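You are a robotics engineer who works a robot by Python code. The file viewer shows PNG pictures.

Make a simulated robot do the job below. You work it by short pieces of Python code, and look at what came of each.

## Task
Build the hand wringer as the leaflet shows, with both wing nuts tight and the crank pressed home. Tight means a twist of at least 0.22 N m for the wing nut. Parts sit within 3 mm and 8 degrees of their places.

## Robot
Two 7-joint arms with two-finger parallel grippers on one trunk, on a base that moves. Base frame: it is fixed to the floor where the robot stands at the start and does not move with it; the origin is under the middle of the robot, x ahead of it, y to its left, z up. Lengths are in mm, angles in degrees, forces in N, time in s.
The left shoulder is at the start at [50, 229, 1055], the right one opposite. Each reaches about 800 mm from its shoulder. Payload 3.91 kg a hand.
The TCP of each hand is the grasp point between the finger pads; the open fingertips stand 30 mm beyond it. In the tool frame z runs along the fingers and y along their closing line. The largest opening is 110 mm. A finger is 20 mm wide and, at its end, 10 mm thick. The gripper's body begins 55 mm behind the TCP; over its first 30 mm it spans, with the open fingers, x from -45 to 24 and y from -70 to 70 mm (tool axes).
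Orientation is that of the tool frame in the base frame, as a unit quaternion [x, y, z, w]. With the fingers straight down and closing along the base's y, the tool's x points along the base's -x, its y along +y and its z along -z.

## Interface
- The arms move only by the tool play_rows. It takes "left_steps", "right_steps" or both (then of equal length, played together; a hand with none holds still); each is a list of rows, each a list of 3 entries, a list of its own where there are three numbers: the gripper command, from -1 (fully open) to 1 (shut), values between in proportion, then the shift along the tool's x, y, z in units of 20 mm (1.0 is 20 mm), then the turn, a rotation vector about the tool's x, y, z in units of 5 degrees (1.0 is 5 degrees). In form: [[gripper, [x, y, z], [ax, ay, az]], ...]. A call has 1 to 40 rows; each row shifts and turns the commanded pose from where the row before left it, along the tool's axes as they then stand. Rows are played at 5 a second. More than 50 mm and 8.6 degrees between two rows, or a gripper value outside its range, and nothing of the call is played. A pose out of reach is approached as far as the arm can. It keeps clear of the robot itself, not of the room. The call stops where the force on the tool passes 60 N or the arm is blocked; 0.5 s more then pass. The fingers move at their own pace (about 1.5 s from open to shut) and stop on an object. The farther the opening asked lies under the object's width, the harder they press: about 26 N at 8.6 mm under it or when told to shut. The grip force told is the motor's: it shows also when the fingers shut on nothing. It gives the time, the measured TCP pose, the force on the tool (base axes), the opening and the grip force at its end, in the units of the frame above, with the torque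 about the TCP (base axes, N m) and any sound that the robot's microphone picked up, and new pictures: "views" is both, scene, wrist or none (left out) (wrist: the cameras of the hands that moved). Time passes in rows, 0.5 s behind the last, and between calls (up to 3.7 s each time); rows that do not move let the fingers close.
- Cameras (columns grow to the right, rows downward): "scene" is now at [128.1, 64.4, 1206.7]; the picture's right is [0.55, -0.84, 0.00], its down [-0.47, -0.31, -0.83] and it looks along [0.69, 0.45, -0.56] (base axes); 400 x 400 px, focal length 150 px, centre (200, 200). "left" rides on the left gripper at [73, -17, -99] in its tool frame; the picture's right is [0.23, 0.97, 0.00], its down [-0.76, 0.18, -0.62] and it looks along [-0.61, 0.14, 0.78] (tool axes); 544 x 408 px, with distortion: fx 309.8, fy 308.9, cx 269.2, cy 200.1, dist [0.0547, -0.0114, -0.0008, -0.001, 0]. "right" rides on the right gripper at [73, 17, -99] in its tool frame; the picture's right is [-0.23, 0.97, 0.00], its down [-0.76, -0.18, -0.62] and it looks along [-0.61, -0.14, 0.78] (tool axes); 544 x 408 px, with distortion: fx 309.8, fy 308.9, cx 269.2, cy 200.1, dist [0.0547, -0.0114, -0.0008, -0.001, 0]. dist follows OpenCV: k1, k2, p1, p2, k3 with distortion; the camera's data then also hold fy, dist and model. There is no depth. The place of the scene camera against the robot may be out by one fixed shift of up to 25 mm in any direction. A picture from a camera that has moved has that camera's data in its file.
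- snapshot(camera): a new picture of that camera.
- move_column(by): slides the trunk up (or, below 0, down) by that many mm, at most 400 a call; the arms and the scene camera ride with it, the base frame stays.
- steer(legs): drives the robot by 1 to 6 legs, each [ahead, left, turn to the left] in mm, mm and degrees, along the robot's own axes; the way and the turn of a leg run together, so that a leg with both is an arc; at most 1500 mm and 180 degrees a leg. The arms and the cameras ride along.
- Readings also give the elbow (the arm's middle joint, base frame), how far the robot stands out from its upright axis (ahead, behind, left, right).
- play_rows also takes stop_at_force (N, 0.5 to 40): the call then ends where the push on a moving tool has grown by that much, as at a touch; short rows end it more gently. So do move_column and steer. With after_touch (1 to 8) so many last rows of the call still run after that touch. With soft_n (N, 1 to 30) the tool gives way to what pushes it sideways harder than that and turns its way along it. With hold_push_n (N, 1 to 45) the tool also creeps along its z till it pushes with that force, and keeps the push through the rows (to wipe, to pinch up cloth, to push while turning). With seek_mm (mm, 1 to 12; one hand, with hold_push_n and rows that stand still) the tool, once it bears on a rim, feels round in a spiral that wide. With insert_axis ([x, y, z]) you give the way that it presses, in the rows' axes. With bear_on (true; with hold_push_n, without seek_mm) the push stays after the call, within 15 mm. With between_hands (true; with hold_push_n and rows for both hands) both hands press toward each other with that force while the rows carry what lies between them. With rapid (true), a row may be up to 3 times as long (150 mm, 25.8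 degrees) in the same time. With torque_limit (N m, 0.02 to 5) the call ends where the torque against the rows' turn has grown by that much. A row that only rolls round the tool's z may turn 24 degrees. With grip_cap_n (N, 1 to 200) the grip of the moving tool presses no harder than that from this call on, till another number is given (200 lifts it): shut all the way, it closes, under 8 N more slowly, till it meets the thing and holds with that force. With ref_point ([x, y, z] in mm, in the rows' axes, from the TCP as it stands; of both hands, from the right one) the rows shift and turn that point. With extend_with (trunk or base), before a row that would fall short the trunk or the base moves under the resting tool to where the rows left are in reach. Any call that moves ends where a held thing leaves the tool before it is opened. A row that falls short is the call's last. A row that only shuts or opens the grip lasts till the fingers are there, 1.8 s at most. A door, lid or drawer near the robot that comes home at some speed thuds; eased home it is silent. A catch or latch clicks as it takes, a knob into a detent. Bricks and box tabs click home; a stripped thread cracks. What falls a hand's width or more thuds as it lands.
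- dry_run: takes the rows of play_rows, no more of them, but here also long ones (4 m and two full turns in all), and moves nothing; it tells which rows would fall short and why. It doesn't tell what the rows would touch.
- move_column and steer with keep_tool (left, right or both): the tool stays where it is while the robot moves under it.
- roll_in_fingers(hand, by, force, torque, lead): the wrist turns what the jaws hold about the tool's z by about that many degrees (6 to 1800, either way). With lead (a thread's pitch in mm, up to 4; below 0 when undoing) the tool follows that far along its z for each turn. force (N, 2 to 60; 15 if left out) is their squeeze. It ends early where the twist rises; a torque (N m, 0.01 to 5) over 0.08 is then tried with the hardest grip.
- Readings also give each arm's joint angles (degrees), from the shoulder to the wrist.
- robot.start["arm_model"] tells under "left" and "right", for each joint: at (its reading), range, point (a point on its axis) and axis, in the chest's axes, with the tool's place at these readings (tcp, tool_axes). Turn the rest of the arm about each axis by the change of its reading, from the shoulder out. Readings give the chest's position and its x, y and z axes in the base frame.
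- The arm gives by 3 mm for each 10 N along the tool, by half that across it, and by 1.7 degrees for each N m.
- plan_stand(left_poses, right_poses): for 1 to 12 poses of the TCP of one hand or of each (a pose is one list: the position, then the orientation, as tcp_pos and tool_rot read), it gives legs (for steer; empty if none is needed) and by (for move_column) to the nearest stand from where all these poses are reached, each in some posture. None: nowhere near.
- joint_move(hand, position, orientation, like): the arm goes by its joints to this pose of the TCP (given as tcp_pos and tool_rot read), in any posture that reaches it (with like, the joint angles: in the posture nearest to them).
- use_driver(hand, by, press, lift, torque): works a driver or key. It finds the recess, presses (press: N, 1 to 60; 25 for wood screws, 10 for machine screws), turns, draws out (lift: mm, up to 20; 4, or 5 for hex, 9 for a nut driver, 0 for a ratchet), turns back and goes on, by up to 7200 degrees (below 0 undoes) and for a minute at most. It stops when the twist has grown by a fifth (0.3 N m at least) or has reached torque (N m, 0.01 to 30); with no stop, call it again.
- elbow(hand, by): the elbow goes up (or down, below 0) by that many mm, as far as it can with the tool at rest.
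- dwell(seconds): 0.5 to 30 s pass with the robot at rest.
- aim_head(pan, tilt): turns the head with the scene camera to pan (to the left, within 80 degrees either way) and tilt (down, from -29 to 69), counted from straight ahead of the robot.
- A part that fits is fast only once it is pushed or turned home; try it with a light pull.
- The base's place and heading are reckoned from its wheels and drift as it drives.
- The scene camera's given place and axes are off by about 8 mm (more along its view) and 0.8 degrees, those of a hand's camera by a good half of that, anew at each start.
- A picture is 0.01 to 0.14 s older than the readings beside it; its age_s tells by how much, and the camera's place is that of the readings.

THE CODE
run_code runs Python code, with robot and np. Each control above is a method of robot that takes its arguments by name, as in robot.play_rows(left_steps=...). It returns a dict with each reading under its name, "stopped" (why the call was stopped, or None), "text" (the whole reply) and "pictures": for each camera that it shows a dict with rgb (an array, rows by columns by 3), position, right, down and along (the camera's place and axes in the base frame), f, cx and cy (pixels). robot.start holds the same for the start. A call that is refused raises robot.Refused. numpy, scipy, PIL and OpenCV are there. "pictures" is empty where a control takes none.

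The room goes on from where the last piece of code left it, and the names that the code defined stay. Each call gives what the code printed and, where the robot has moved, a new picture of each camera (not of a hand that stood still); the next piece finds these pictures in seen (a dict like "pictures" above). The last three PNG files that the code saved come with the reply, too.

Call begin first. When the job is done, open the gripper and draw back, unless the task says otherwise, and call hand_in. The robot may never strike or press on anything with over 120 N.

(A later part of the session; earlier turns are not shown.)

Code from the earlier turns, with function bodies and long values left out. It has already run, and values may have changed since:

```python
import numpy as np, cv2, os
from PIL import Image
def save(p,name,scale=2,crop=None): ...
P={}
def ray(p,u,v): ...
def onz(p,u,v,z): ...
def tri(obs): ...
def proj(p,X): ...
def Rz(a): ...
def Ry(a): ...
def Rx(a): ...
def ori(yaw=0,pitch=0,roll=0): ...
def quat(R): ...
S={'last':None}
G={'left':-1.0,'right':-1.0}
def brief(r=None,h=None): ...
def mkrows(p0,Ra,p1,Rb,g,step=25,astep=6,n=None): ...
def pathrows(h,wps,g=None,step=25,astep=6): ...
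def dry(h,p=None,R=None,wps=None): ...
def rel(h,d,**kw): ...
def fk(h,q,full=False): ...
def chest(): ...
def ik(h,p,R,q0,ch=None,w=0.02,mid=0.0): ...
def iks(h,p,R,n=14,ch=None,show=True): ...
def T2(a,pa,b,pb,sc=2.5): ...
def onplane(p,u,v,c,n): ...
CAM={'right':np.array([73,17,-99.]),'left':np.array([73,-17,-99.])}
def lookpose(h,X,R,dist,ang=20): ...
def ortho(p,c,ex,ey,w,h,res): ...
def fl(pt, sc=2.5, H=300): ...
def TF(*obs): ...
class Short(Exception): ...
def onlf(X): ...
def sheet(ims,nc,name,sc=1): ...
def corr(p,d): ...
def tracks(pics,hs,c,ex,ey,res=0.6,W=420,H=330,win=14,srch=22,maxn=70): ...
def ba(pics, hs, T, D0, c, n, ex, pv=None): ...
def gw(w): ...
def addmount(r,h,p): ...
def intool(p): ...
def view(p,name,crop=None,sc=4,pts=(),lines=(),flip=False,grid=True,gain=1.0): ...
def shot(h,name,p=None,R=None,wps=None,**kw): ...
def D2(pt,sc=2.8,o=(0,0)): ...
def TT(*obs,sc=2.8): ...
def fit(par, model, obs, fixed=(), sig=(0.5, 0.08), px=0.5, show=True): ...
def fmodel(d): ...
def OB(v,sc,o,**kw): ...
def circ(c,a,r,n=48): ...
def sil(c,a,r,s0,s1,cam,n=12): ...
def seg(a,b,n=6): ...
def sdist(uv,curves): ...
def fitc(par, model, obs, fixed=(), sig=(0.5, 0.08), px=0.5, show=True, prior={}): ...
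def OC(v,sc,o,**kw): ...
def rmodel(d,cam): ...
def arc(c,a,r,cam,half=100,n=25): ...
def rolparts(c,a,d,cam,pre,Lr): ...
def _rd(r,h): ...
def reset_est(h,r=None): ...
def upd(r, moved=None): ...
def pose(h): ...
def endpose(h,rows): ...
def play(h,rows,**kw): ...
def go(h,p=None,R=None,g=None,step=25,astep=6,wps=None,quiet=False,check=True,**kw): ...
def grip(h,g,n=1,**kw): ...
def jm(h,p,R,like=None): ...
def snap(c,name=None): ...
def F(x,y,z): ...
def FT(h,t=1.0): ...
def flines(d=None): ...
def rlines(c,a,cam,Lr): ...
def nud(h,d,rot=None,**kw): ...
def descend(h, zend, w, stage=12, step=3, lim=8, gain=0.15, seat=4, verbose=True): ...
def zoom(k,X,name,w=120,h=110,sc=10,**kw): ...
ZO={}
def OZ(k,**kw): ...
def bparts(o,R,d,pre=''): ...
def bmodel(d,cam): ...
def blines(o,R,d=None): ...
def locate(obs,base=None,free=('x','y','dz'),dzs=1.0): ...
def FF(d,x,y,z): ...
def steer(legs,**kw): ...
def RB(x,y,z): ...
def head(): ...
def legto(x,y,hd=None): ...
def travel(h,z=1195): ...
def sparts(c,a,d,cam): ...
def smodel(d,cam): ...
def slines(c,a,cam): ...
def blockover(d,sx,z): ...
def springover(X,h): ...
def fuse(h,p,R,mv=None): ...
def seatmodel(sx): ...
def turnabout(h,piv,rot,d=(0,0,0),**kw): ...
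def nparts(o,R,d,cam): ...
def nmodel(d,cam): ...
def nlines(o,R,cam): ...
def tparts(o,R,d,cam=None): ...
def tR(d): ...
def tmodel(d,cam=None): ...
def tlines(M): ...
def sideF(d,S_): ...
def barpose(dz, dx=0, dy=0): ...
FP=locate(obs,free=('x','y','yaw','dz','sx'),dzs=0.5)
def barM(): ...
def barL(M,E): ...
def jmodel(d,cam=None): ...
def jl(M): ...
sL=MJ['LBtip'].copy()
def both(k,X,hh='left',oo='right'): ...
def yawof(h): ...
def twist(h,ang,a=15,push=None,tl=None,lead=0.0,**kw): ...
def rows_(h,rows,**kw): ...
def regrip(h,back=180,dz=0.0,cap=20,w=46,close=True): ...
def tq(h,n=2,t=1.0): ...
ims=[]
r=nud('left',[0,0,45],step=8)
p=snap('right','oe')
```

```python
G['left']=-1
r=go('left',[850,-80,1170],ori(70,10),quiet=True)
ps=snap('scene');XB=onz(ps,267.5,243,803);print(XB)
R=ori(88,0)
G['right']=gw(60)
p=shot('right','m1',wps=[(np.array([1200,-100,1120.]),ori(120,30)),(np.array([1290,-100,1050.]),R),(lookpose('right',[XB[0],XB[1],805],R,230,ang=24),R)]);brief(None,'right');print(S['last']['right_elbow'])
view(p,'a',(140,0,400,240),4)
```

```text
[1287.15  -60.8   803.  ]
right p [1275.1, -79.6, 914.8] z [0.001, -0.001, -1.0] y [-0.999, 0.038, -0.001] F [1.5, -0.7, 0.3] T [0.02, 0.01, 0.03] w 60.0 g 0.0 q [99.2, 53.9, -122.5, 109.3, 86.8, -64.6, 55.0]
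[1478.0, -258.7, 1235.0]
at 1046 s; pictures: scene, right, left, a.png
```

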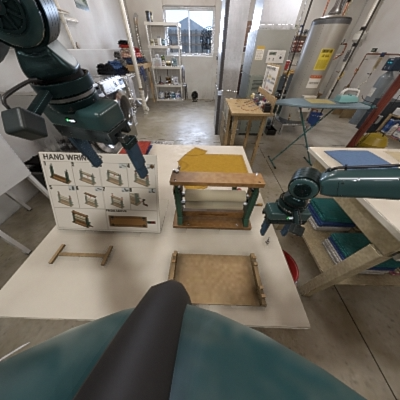

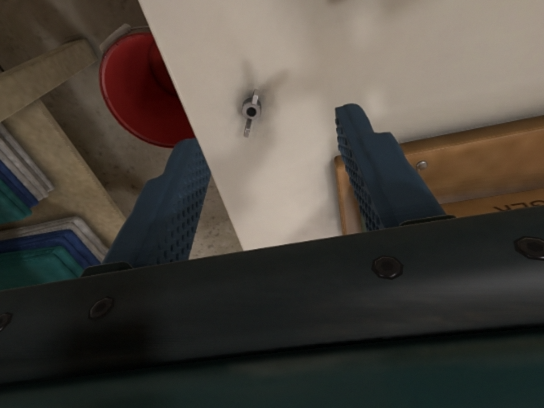

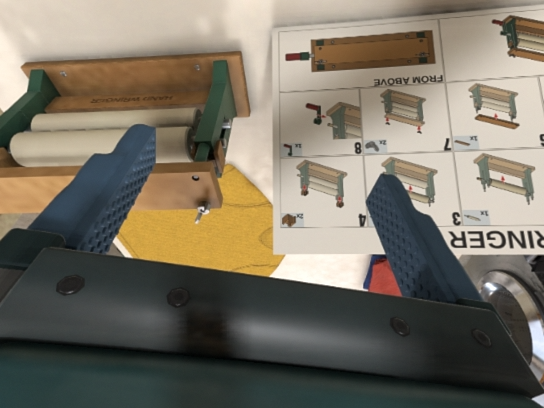

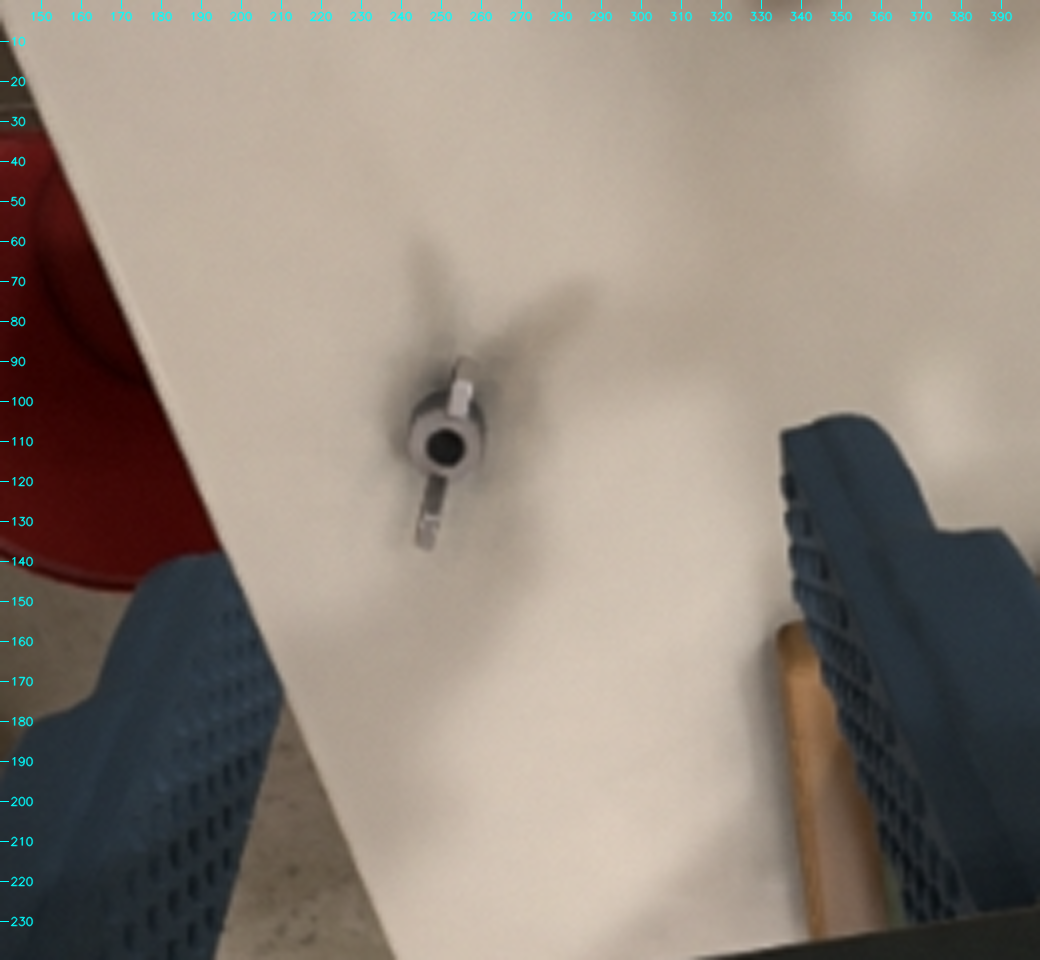

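```python
zt=799.8
f_=lambda pt,z:onz(p,*D2(pt,4,(140,0)),zt+z)
h0=f_((445,447),9.33);w1=f_((465,358),12.3);w2=f_((425,546),13.5);print(h0,w1,w2,np.linalg.norm(w1-w2))
yb=np.degrees(np.arctan2(*(w2-w1)[[1,0]]));print(yb)
oB=np.array([h0[0],h0[1],zt]);RnB=ori(yb,0)
G['right']=gw(22)
p=shot('right','m2',oB+[0,0,62],RnB,step=12);brief(None,'right');print(pose('right')[0])
zoom('m2',oB+[0,0,10],'a',w=130,h=120,sc=8,lines=nlines(oB,Rz(yb),p['position']))
```

```text
[1290.66  -66.08  809.13] [1282.67  -80.37  812.1 ] [1298.74  -51.47  813.3 ] 33.09056259899385
60.93910613091736
right p [1291.1, -65.2, 860.3] z [0.002, 0.001, -1.0] y [-0.876, 0.482, -0.001] F [-0.1, 0.6, -0.2] T [0.0, 0.0, 0.0] w 22.0 g 0.1 q [90.9, 51.6, -122.1, 100.8, 84.0, -59.1, 77.7]
[1290.63  -65.52  860.9 ]
at 1048 s; pictures: scene, right, a.png
```

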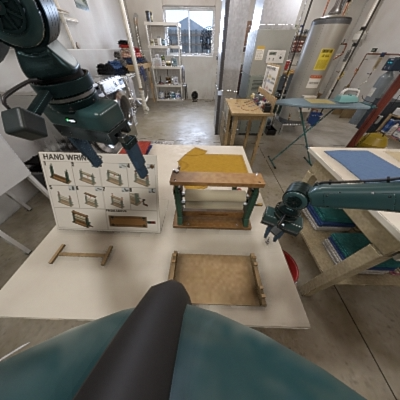

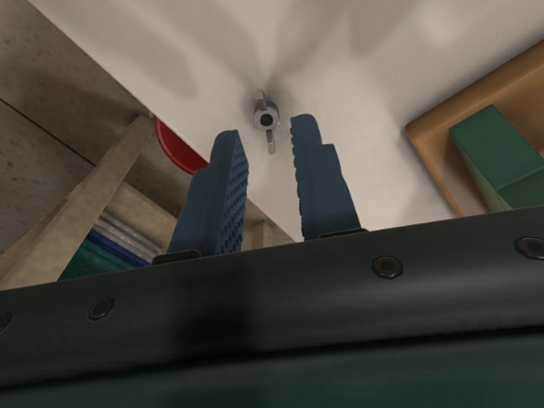

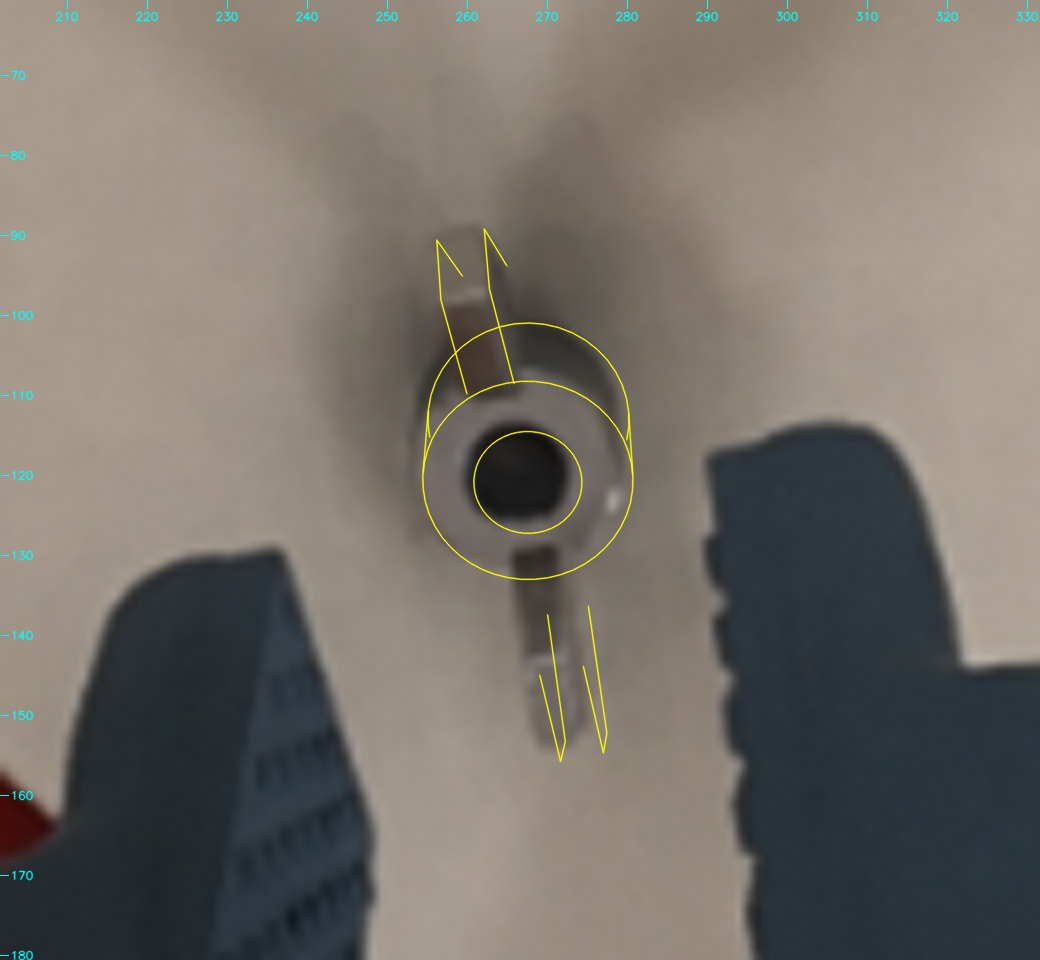

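```python
f_=lambda pt,z:onz(p,*D2(pt,*ZO['m2']),zt+z)
h0=f_((516,471),9.33);w1=f_((462,232),12.3);w2=f_((556,748),13.5);yb=np.degrees(np.arctan2(*(w2-w1)[[1,0]]));print(h0,yb)
oB=np.array([h0[0],h0[1],zt]);RnB=ori(yb,0)
r=go('right',oB+[0,0,45],RnB,step=5,astep=2,quiet=True)
r=nud('right',[0,0,-12],step=2,stop_at_force=6);print(r['stopped'],pose('right')[0],FT('right',0.6))
for i in range(8):
    r=nud('right',[0,0,-1.0],step=1);f,t=FT('right',0.6);print(pose('right')[0],f,t)
    if f[2]>2.5: break
p=snap('right','m3');q=intool(p);P['t']=q
w=22/2;L=[]
for s in(1,-1):
    L.append(np.array([[10,s*w,-10],[10,s*w,29],[-10,s*w,29],[-10,s*w,-10]]))
L+=nlines([0,0,29],np.diag([1,-1,-1.]),q['position'])
zoom('t',np.array([0,0,20.]),'a',w=130,h=120,sc=8,lines=L)
```

```text
[1290.67  -67.14  809.13] 57.39576610974292
None [1290.56  -67.12  833.39] (array([-0.3, -0.9,  0.1]), array([-0.02, -0.01, -0.02]))
[1290.9   -67.14  832.66] [ 0.4 -0.1  0.2] [0. 0. 0.]
[1290.87  -67.24  831.71] [-0.2 -0.1  0.2] [ 0.01 -0.01 -0.01]
[1290.93  -67.54  830.89] [0.3 0.5 0.3] [ 0.    0.02 -0.02]
[1290.99  -67.53  829.89] [-0.2  0.9  0.5] [ 0.   -0.02 -0.03]
[1291.02  -67.49  828.98] [-0.1 -1.6  2.7] [-0.06 -0.02  0.02]
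at 1057 s; pictures: scene, right, a.png
```

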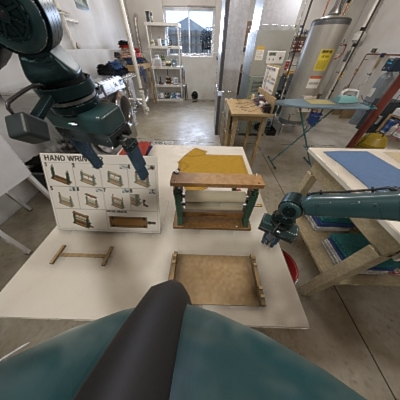

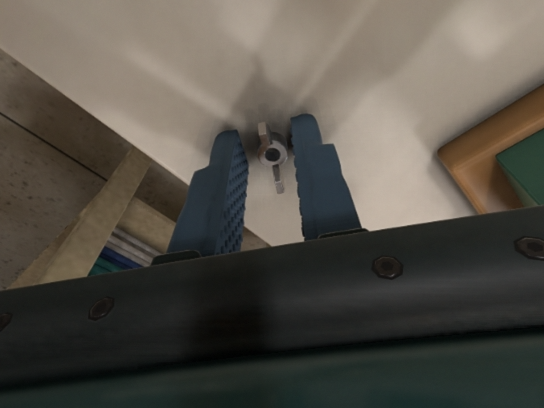

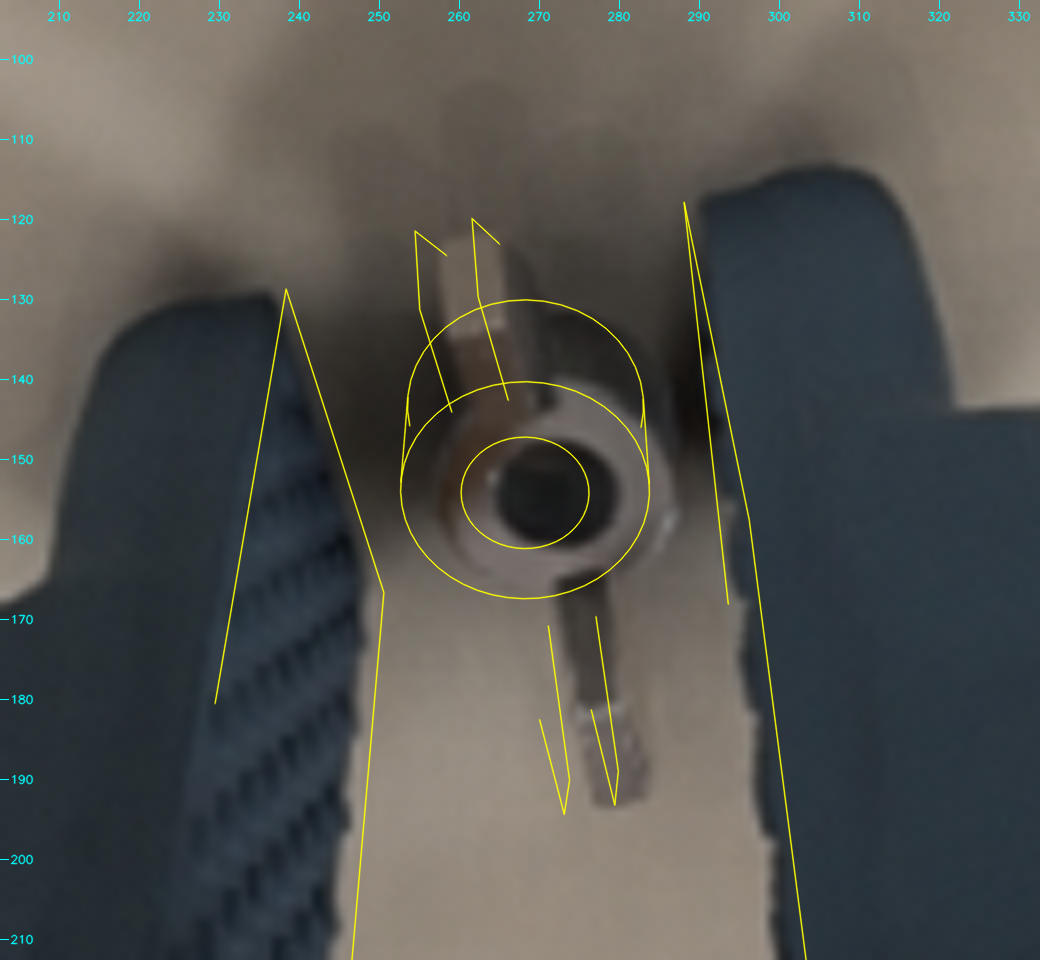

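```python
off=onz(q,*D2((558,494),*ZO['t']),29-9.33);print(off)
p0,Rt=pose('right')
r=nud('right',[0,0,832.2-p0[2]],step=2)
r=nud('right',off[0]*Rt[:,0]+off[1]*Rt[:,1],step=1)
r=upd(robot.dwell(seconds=0.5))
def inhand(h,z=31.5):
    p=snap(h,'ih');q=intool(p);P['t']=q
    return zoom('t',np.array([0,0,20.]),None,w=70,h=90,sc=8,gain=1.3,lines=nlines([0,0,z],np.diag([1,-1,-1.]),q['position']))
i1=inhand('right')
r=grip('right',1,3,grip_cap_n=20);brief(r,'right');print(FT('right',0.6))
r=nud('right',[0,0,12],step=4)
i2=inhand('right')
Image.fromarray(np.hstack([i1,i2])).save('a.png')
```

```text
[-0.45  1.73 19.67]
right p [1290.2, -66.0, 831.7] z [-0.002, 0.004, -1.0] y [-0.841, 0.541, 0.004] F [-0.4, 0.7, 0.8] T [0.03, 0.02, 0.0] w 12.0 g 18.9 q [86.4, 49.6, -122.6, 97.5, 81.8, -55.3, 82.1]
  > right joints allow a turn about the tool's z of: [90.0, -250.0]
(array([-0.5,  0.7,  1. ]), array([-0.01,  0.  , -0.02]))
at 1062 s; pictures: scene, right, a.png
```

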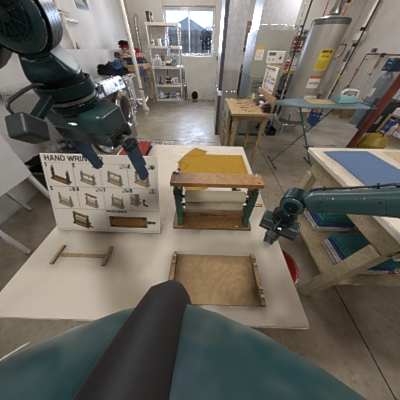

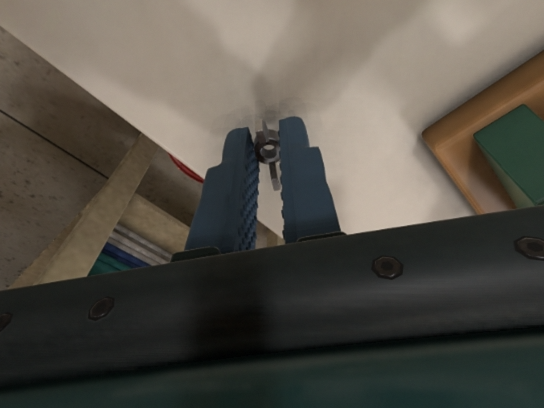

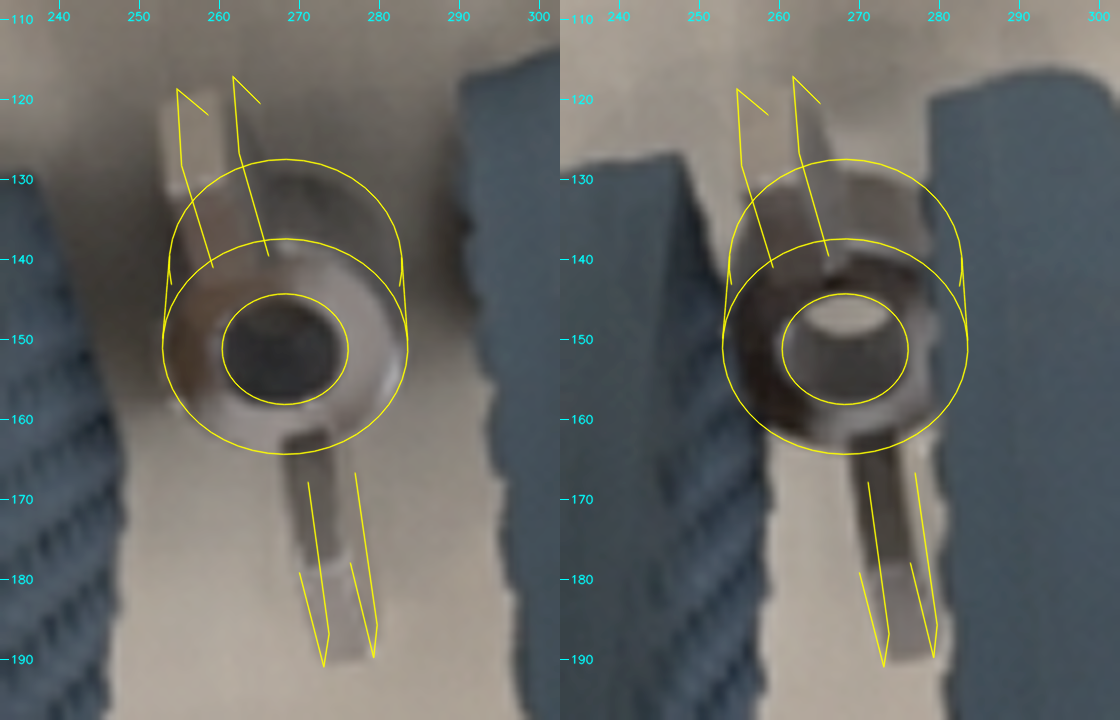

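```python
sR=fmodel(FP)['RBtip'];print(sR,onz(P['h1'],*D2((497,445),*ZO['h1']),sR[2]))
r=rel('right',[0,0,265],step=22,quiet=True)
r=go('right',sR+[0,0,31.5+30],ori(88,0),step=15,quiet=True)
r=go('right',sR+[0,0,31.5+5],ori(88,0),step=4,stop_at_force=6);print(r['right_elbow'])
Ro=ori(32,58);po=lookpose('left',sR,Ro,280,ang=20);print(po,po+Ro@CAM['left'])
shot('left','o1',wps=[(np.array([980,-70,1150.]),ori(50,40)),(po,Ro)]);brief(None,'left')
pr=pose('right')[0]
def both(k,X,hh='right',oo='left'):
    upd(robot.dwell(seconds=0.5));snap(oo,'o'+k);p=snap(hh,'l'+k);P['t'+k]=intool(p)
    a=zoom('o'+k,X,None,w=64,h=70,sc=9,gain=1.4)
    b=zoom('t'+k,np.array([0,0,28.]),None,w=64,h=70,sc=9,gain=1.4,lines=nlines([0,0,31.5],np.diag([1,-1,-1.]),P['t'+k]['position'])[-5:-4]+[np.array([[0,0,10],[0,0,50.]])])
    return np.hstack([a,b])
r=go('right',pr,ori(127,0),astep=8,quiet=True);i1=both('2',sR+[0,0,10])
r=go('right',pr,ori(217,0),astep=8,quiet=True);i2=both('3',sR+[0,0,10]);brief(r,'right')
Image.fromarray(np.vstack([i1,i2])).save('a.png')
```

```text
[1218.75   59.13 1036.36] [1219.2    58.99 1036.36]
right p [1219.5, 58.3, 1071.4] z [0.001, 0.001, -1.0] y [-0.999, 0.037, -0.001] F [0.0, -0.9, 0.2] T [-0.04, 0.02, 0.0] w 12.0 g 18.9 q [105.2, 32.4, -107.3, 75.4, 104.6, -84.7, 40.6]
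  > right joints allow a turn about the tool's z of: [130.0, -210.0]
[1391.1, -188.0, 1282.2]
[1101.07  -34.16 1103.59] [1006.07 -113.57 1094.15]
left p [1100.1, -33.0, 1103.2] z [0.715, 0.451, -0.533] y [-0.532, 0.847, 0.003] F [-0.7, 0.0, -0.8] T [-0.02, 0.02, 0.0] w 110.1 g 0.0 q [77.5, 25.2, -80.3, 113.2, 47.1, -49.9, 40.9]
right p [1219.0, 58.3, 1072.3] z [-0.001, 0.002, -1.0] y [0.605, -0.797, -0.002] F [-0.2, -0.3, 0.2] T [0.0, 0.02, 0.02] w 12.0 g 19.6 q [101.6, 33.3, -100.8, 75.3, 100.5, -88.1, -87.9]
  > right joints allow a turn about the tool's z of: [260.0, -80.0]
at 1078 s; pictures: scene, right, left, a.png
```

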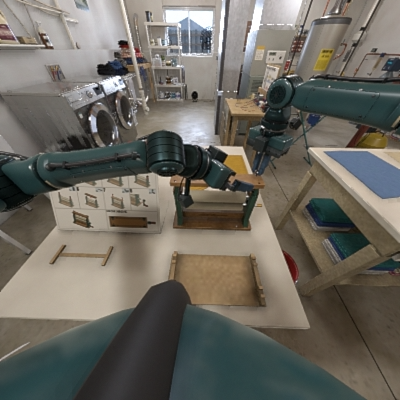

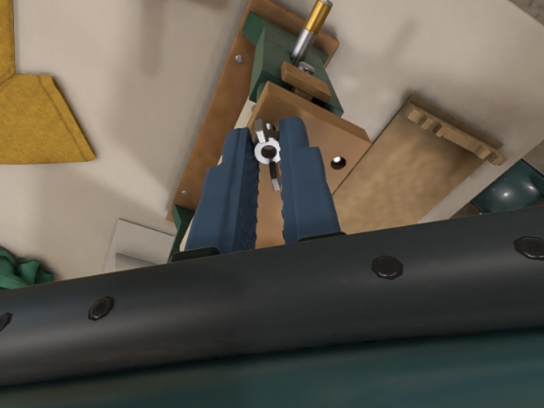

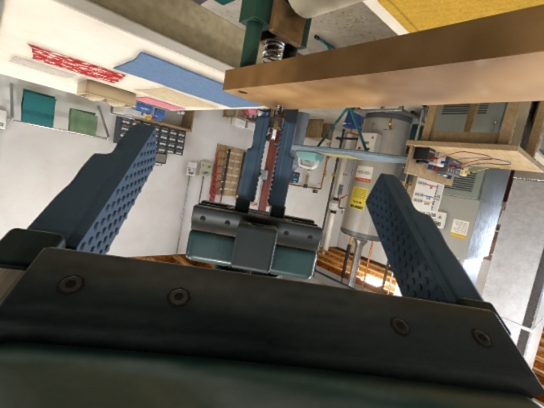

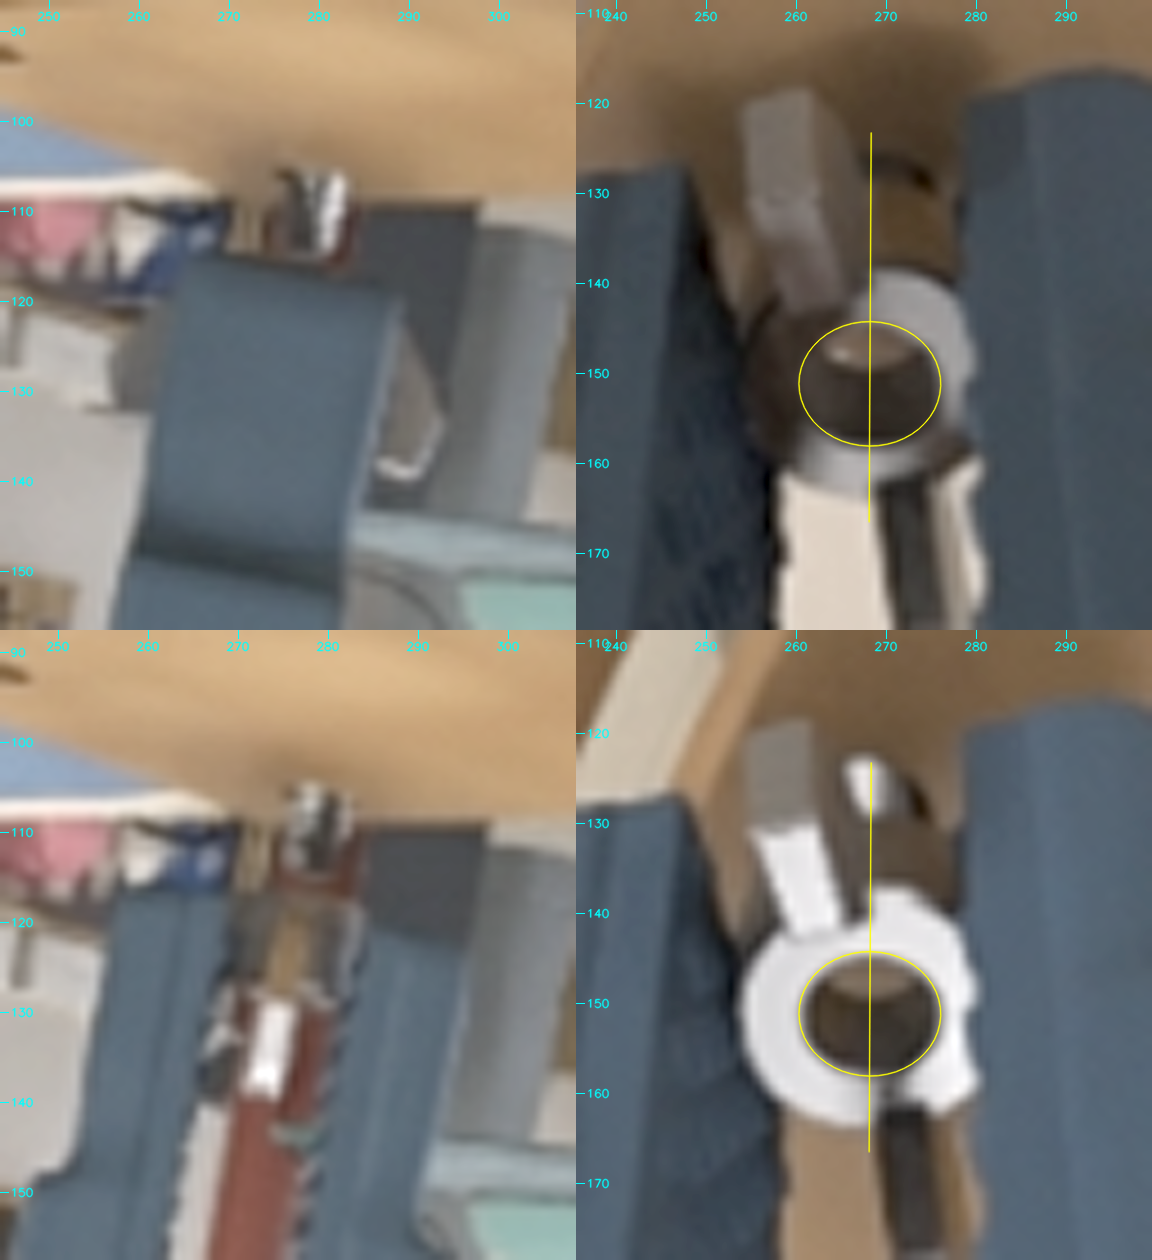

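```python
r=nud('right',[-0.45,0.75,0],step=1);pr=pose('right')[0]
r=go('right',pr,ori(272,0),astep=8);i1=both('6',sR+[0,0,10])
for i in range(13):
    r=nud('right',[0,0,-0.8],step=0.8);f,t=FT('right',0.6);print(pose('right')[0],f,t)
    if f[2]>2.8: break
i2=both('7',sR+[0,0,10])
Image.fromarray(np.vstack([i1,i2])).save('a.png')
```

```text
right p [1219.5, 59.0, 1072.9] z [-0.001, -0.001, -1.0] y [0.999, 0.037, -0.001] F [0.3, -0.2, 0.5] T [-0.01, -0.03, 0.01] w 12.0 g 19.2 q [99.6, 33.3, -97.9, 75.0, 98.5, -89.6, -142.8]
  > right joints allow a turn about the tool's z of: [320.0, -30.0]
[1218.9    58.94 1071.88] [0.1 0.  0.5] [ 0.01 -0.01  0.  ]
[1218.65   59.01 1071.07] [-1.4 -0.2  0.1] [-0.03  0.   -0.01]
[1218.59   59.02 1070.52] [ 0.1 -0.5  0.9] [-0.03 -0.01 -0.01]
[1218.5    59.02 1069.54] [-1.   0.7  0.1] [-0.01 -0.03  0.04]
[1218.46   59.03 1068.74] [ 0.4 -0.4  0. ] [ 0.02 -0.03 -0.02]
[1218.43   58.99 1068.06] [ 0.2 -0.5  2.1] [ 0.02 -0.03  0.04]
[1218.56   59.05 1067.23] [ 0.4  0.6 -0.1] [ 0.   -0.12 -0.03]
[1218.67   59.09 1066.46] [1.8 2.6 0.9] [ 0.01 -0.09  0.03]
[1218.67   59.09 1065.66] [2.6 2.3 1.3] [ 0.06 -0.06  0.02]
[1218.67   59.09 1064.86] [2.3 1.4 4.2] [ 0.02 -0.11  0.03]
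at 1091 s; pictures: scene, right, a.png
```

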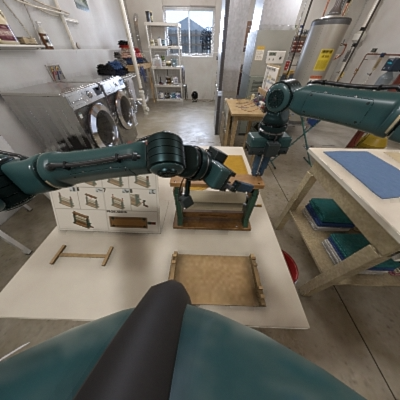

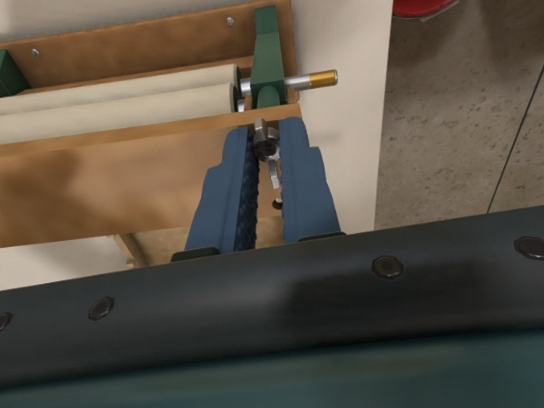

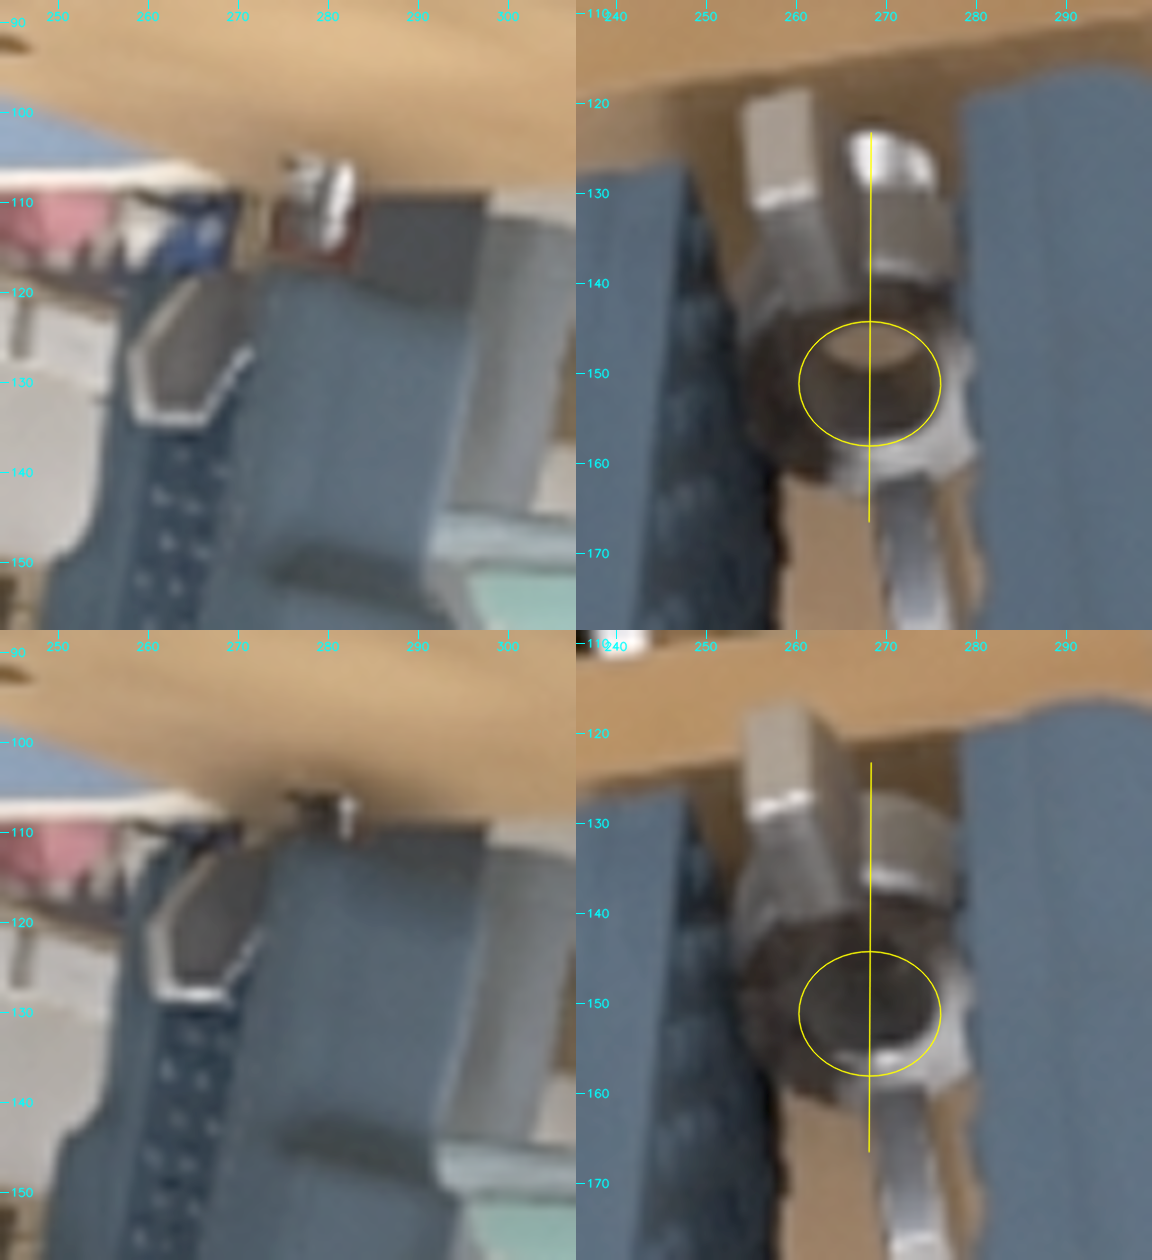

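```python
r=nud('right',[0.5,0.9,0],step=0.5);print(FT('right',0.8))
totR=0
for i in range(3):
    y0=yawof('right');r=twist('right',98,a=12.5,push=4,tl=0.15);totR+=(y0-yawof('right'))%360;brief(r,'right');print(yawof('right'),FT('right',0.6))
    if r['stopped']: break
i1=both('8',sR+[0,0,10])
for i in range(6):
    r=nud('right',[0,0,0.9],step=0.9);f,t=FT('right',0.7);print(pose('right')[0],f,t)
    if f[2]<-3: break
i2=both('9',sR+[0,0,10])
Image.fromarray(np.vstack([i1,i2])).save('a.png')
```

```text
(array([ 1.4, -0.1,  3.4]), array([ 0.01, -0.05,  0.02]))
right p [1220.0, 59.7, 1066.6] z [0.0, 0.004, -1.0] y [-0.108, -0.994, -0.004] F [-0.1, 0.1, 3.4] T [-0.08, 0.0, 0.03] w 12.0 g 19.0 q [97.7, 33.5, -95.9, 75.1, 96.6, -90.0, -44.3]
  > right joints allow a turn about the tool's z of: [220.0, -120.0]
173.81190856380564 (array([0.8, 1.4, 2.6]), array([-0.03,  0.  ,  0.03]))
right p [1219.3, 58.2, 1066.9] z [0.001, -0.002, -1.0] y [-0.971, 0.239, -0.002] F [1.4, -0.1, 3.5] T [-0.09, 0.01, 0.06] w 12.0 g 18.7 q [96.3, 33.5, -93.7, 75.0, 95.1, -91.2, 53.3]
  > right joints allow a turn about the tool's z of: [120.0, -220.0]
76.19211510071051 (array([0.6, 0.7, 4. ]), array([-0.03, -0.01,  0.03]))
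right p [1219.4, 58.1, 1066.6] z [0.001, 0.004, -1.0] y [0.373, 0.928, 0.004] F [0.4, 0.4, 3.9] T [-0.07, -0.01, 0.01] w 12.0 g 18.7 q [94.7, 33.6, -91.1, 75.1, 93.3, -92.5, 151.6]
  > right joints allow a turn about the tool's z of: [20.0, -320.0]
-21.900783073709757 (array([ 0.4, -0.2,  3.5]), array([-0.01,  0.  ,  0.06]))
[1218.93   58.2  1067.01] [0.4 0.2 4. ] [-0.01 -0.01  0.02]
[1219.1    58.18 1067.43] [-0.3 -1.8  2.8] [-0.03  0.04  0.02]
[1219.1    58.18 1068.33] [ 0.4 -2.1  1. ] [-0.09  0.02  0.03]
[1219.15   58.17 1068.81] [-0.3 -0.1 -2.9] [-0.05  0.01  0.06]
[1219.18   58.17 1069.26] [-0.1 -0.5 -5.9] [-0.08  0.    0.04]
at 1107 s; pictures: scene, right, a.png
```

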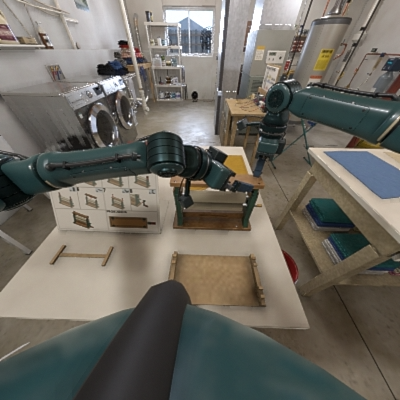

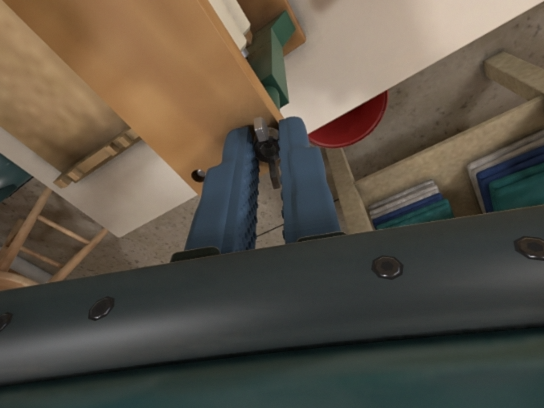

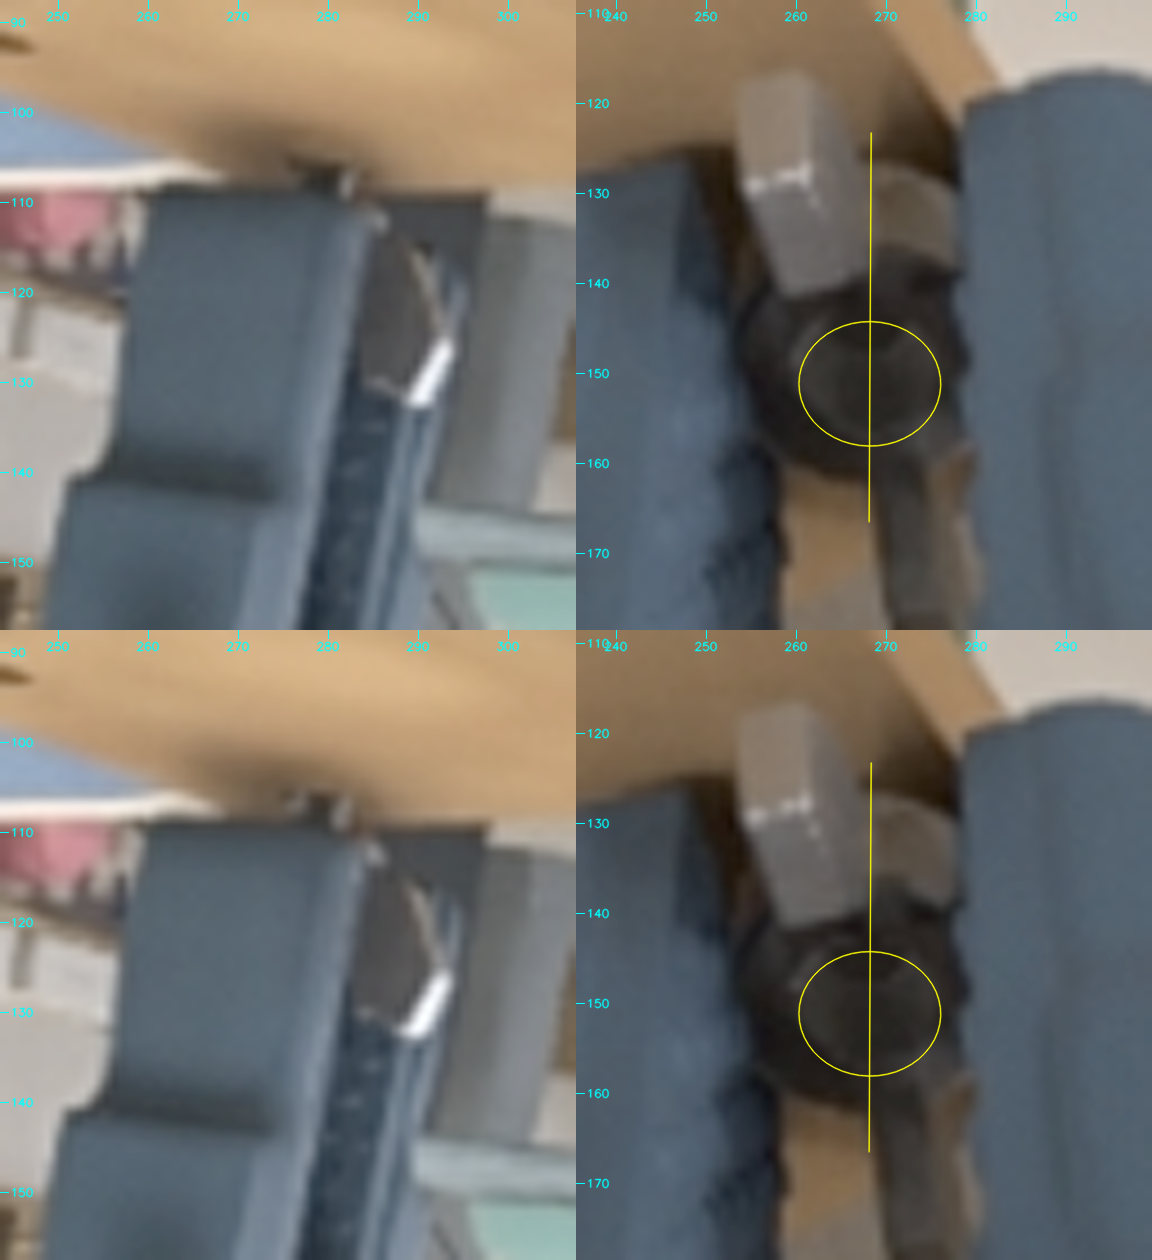

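```python
r=nud('right',[0,0,-1.8],step=1);print(FT('right',0.6))
r=rows_('right',[[gw(46),[0,0,0],[0,0,0]]]);r=nud('right',[0.2,0.9,0],step=1)
r=regrip('right',close=False);i1=both('a',sR+[0,0,10])
r=rows_('right',[[1.0,[0,0,0],[0,0,0]]]*2,grip_cap_n=20);y0=yawof('right');print(y0,FT('right',0.6))
r=twist('right',108,a=12,lead=1.0,tl=0.13);totR+=(y0-yawof('right'))%360;print(totR,r['right_tcp_pos'],FT('right',0.6),r['stopped'])
for k in range(3):
    r=regrip('right',dz=0.0);y0=yawof('right')
    r=twist('right',180,a=9,lead=1.0,tl=0.13);y1=yawof('right');d=(y0-y1)%360;totR+=d
    print(k,'turned %.0f total %.0f'%(d,totR),r['right_tcp_pos'],FT('right',0.6),r['right_width'],r['stopped'])
    if r['stopped']: break
i2=both('b',sR+[0,0,10])
Image.fromarray(np.vstack([i1,i2])).save('a.png')
```

```text
(array([ 0.1, -0.2,  0. ]), array([-0.03,  0.02,  0.05]))
158.21182541917636 (array([-1.1, -2.4,  0.3]), array([-0.03,  0.04,  0.  ]))
402.355063591041 [1219.7, 60.4, 1066.2] (array([ 0.4, -3.3,  0.3]), array([-0.03,  0.02,  0.02])) None
0 turned 179 total 582 [1219.5, 58.6, 1065.2] (array([-0.9, -3.4,  0.1]), array([-0.13,  0.04,  0.02])) 11.8 None
1 turned 180 total 761 [1218.8, 57.8, 1065.2] (array([-2.3, -2.6,  0.1]), array([-0.08,  0.04,  0.02])) 12.1 None
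2 turned 180 total 941 [1219.2, 58.6, 1065.0] (array([-1.7, -2.1,  0.2]), array([-0.08,  0.09,  0.01])) 12.1 None
at 1149 s; pictures: scene, right, a.png
```

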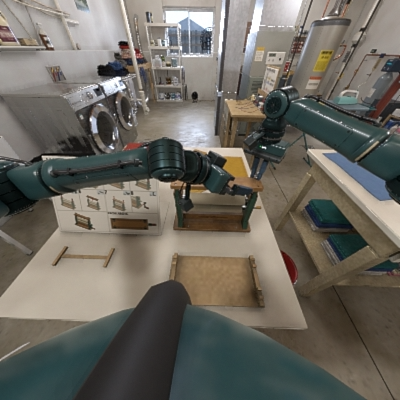

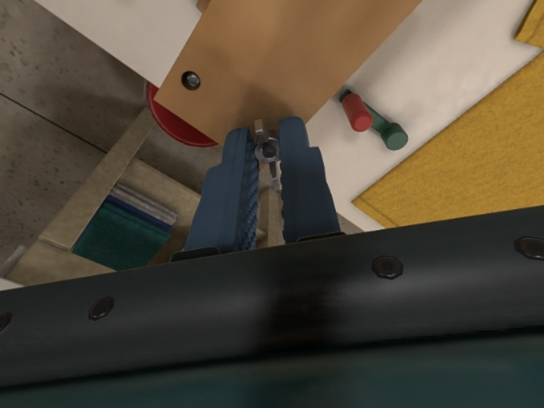

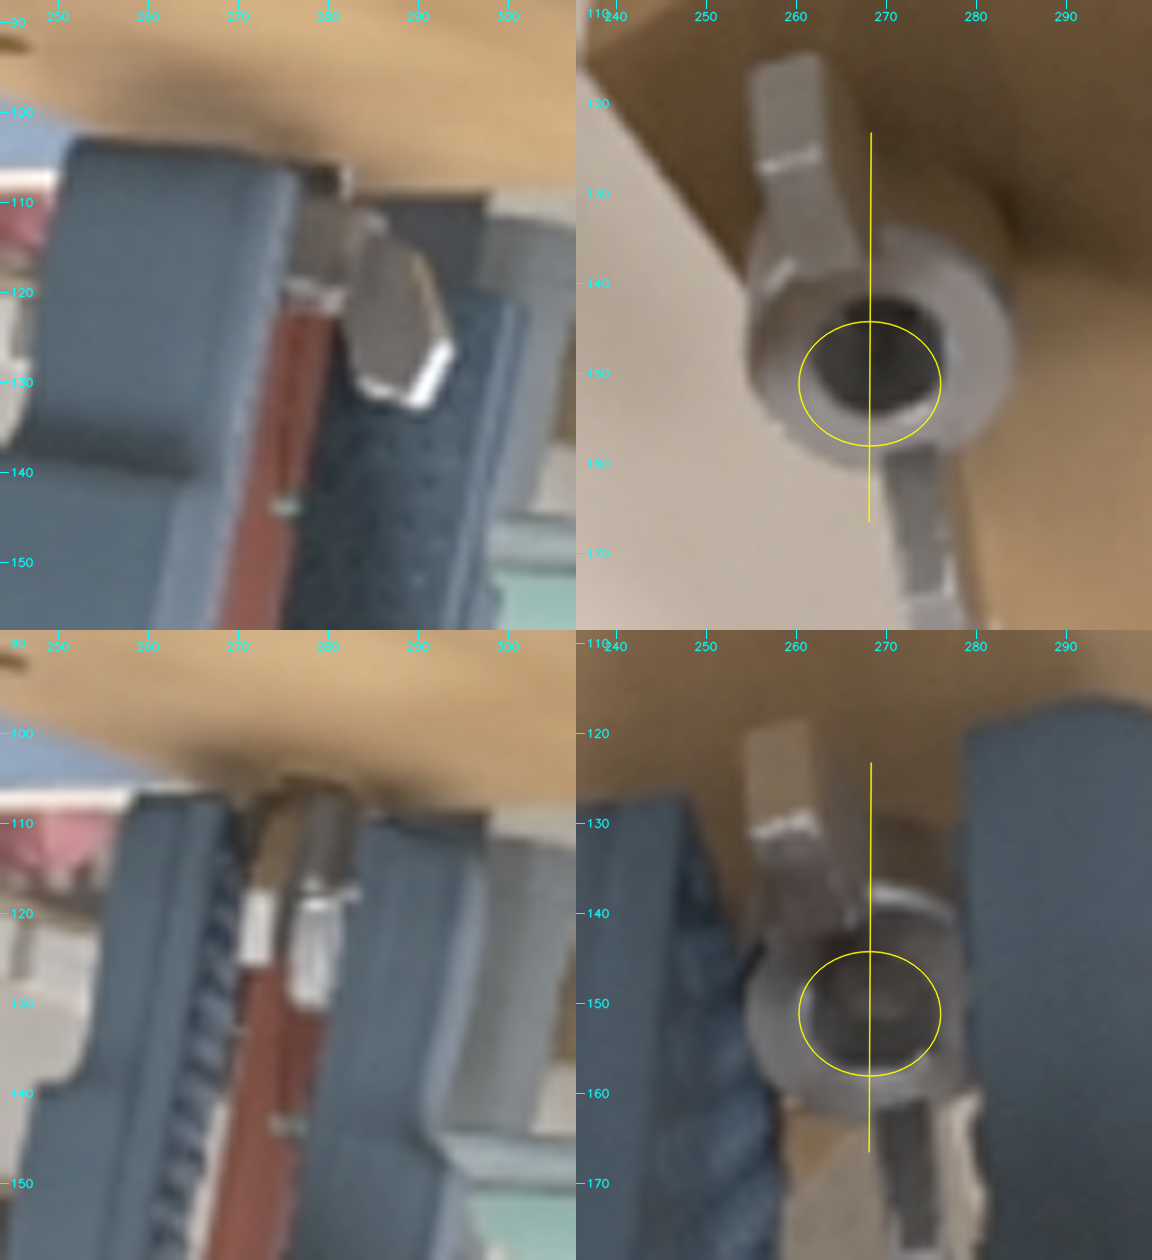

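```python
print(S['last']['right_elbow'],S['last']['right_joint angles'],S['last']['chest position'])
r=nud('right',[-0.25,-0.35,0],step=1)
for k in range(4):
    r=regrip('right',dz=0.1,cap=200);y0=yawof('right')
    r=twist('right',180,a=7,lead=1.0,tl=0.14);y1=yawof('right');d=(y0-y1)%360;totR+=d
    print(k,'turned %.0f total %.0f'%(d,totR),r['right_tcp_pos'],r['right_ft_torque'],FT('right',0.6),r['right_width'],r['right_finger_force'],r['right_elbow'],r['stopped'])
    if r['stopped']: break
print(yawof('right'))
Image.fromarray(both('b',sR+[0,0,10])).save('a.png')
```

```text
[1391.2, -181.9, 1202.6] [82.6, 32.5, -73.0, 75.4, 80.7, -101.0, 79.4] [1000.9, -491.3, 1230.0]
0 turned 180 total 1121 [1218.7, 59.3, 1065.5] [-0.23, 0.07, 0.04] (array([-1.4, -4.8, -0.4]), array([-0.19,  0.03,  0.04])) 11.6 26.0 [1390.0, -181.4, 1202.4] None
1 turned 180 total 1302 [1218.5, 59.7, 1066.6] [-0.19, -0.03, 0.04] (array([ 0.5, -5.3,  0.2]), array([-0.2 , -0.02,  0.05])) 11.9 25.9 [1386.3, -181.6, 1201.5] None
2 turned 155 total 1457 [1218.7, 58.9, 1065.4] [-0.03, -0.02, -0.06] (array([ 0. , -0.2, -0.1]), array([ 0.03,  0.04, -0.06])) 11.9 26.2 [1389.7, -181.5, 1200.2] stopped in row 23 (right hand): the torque grew by the amount asked; the commanded pose is now the measured one
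74.56380455330515
at 1183 s; pictures: scene, right, a.png
```

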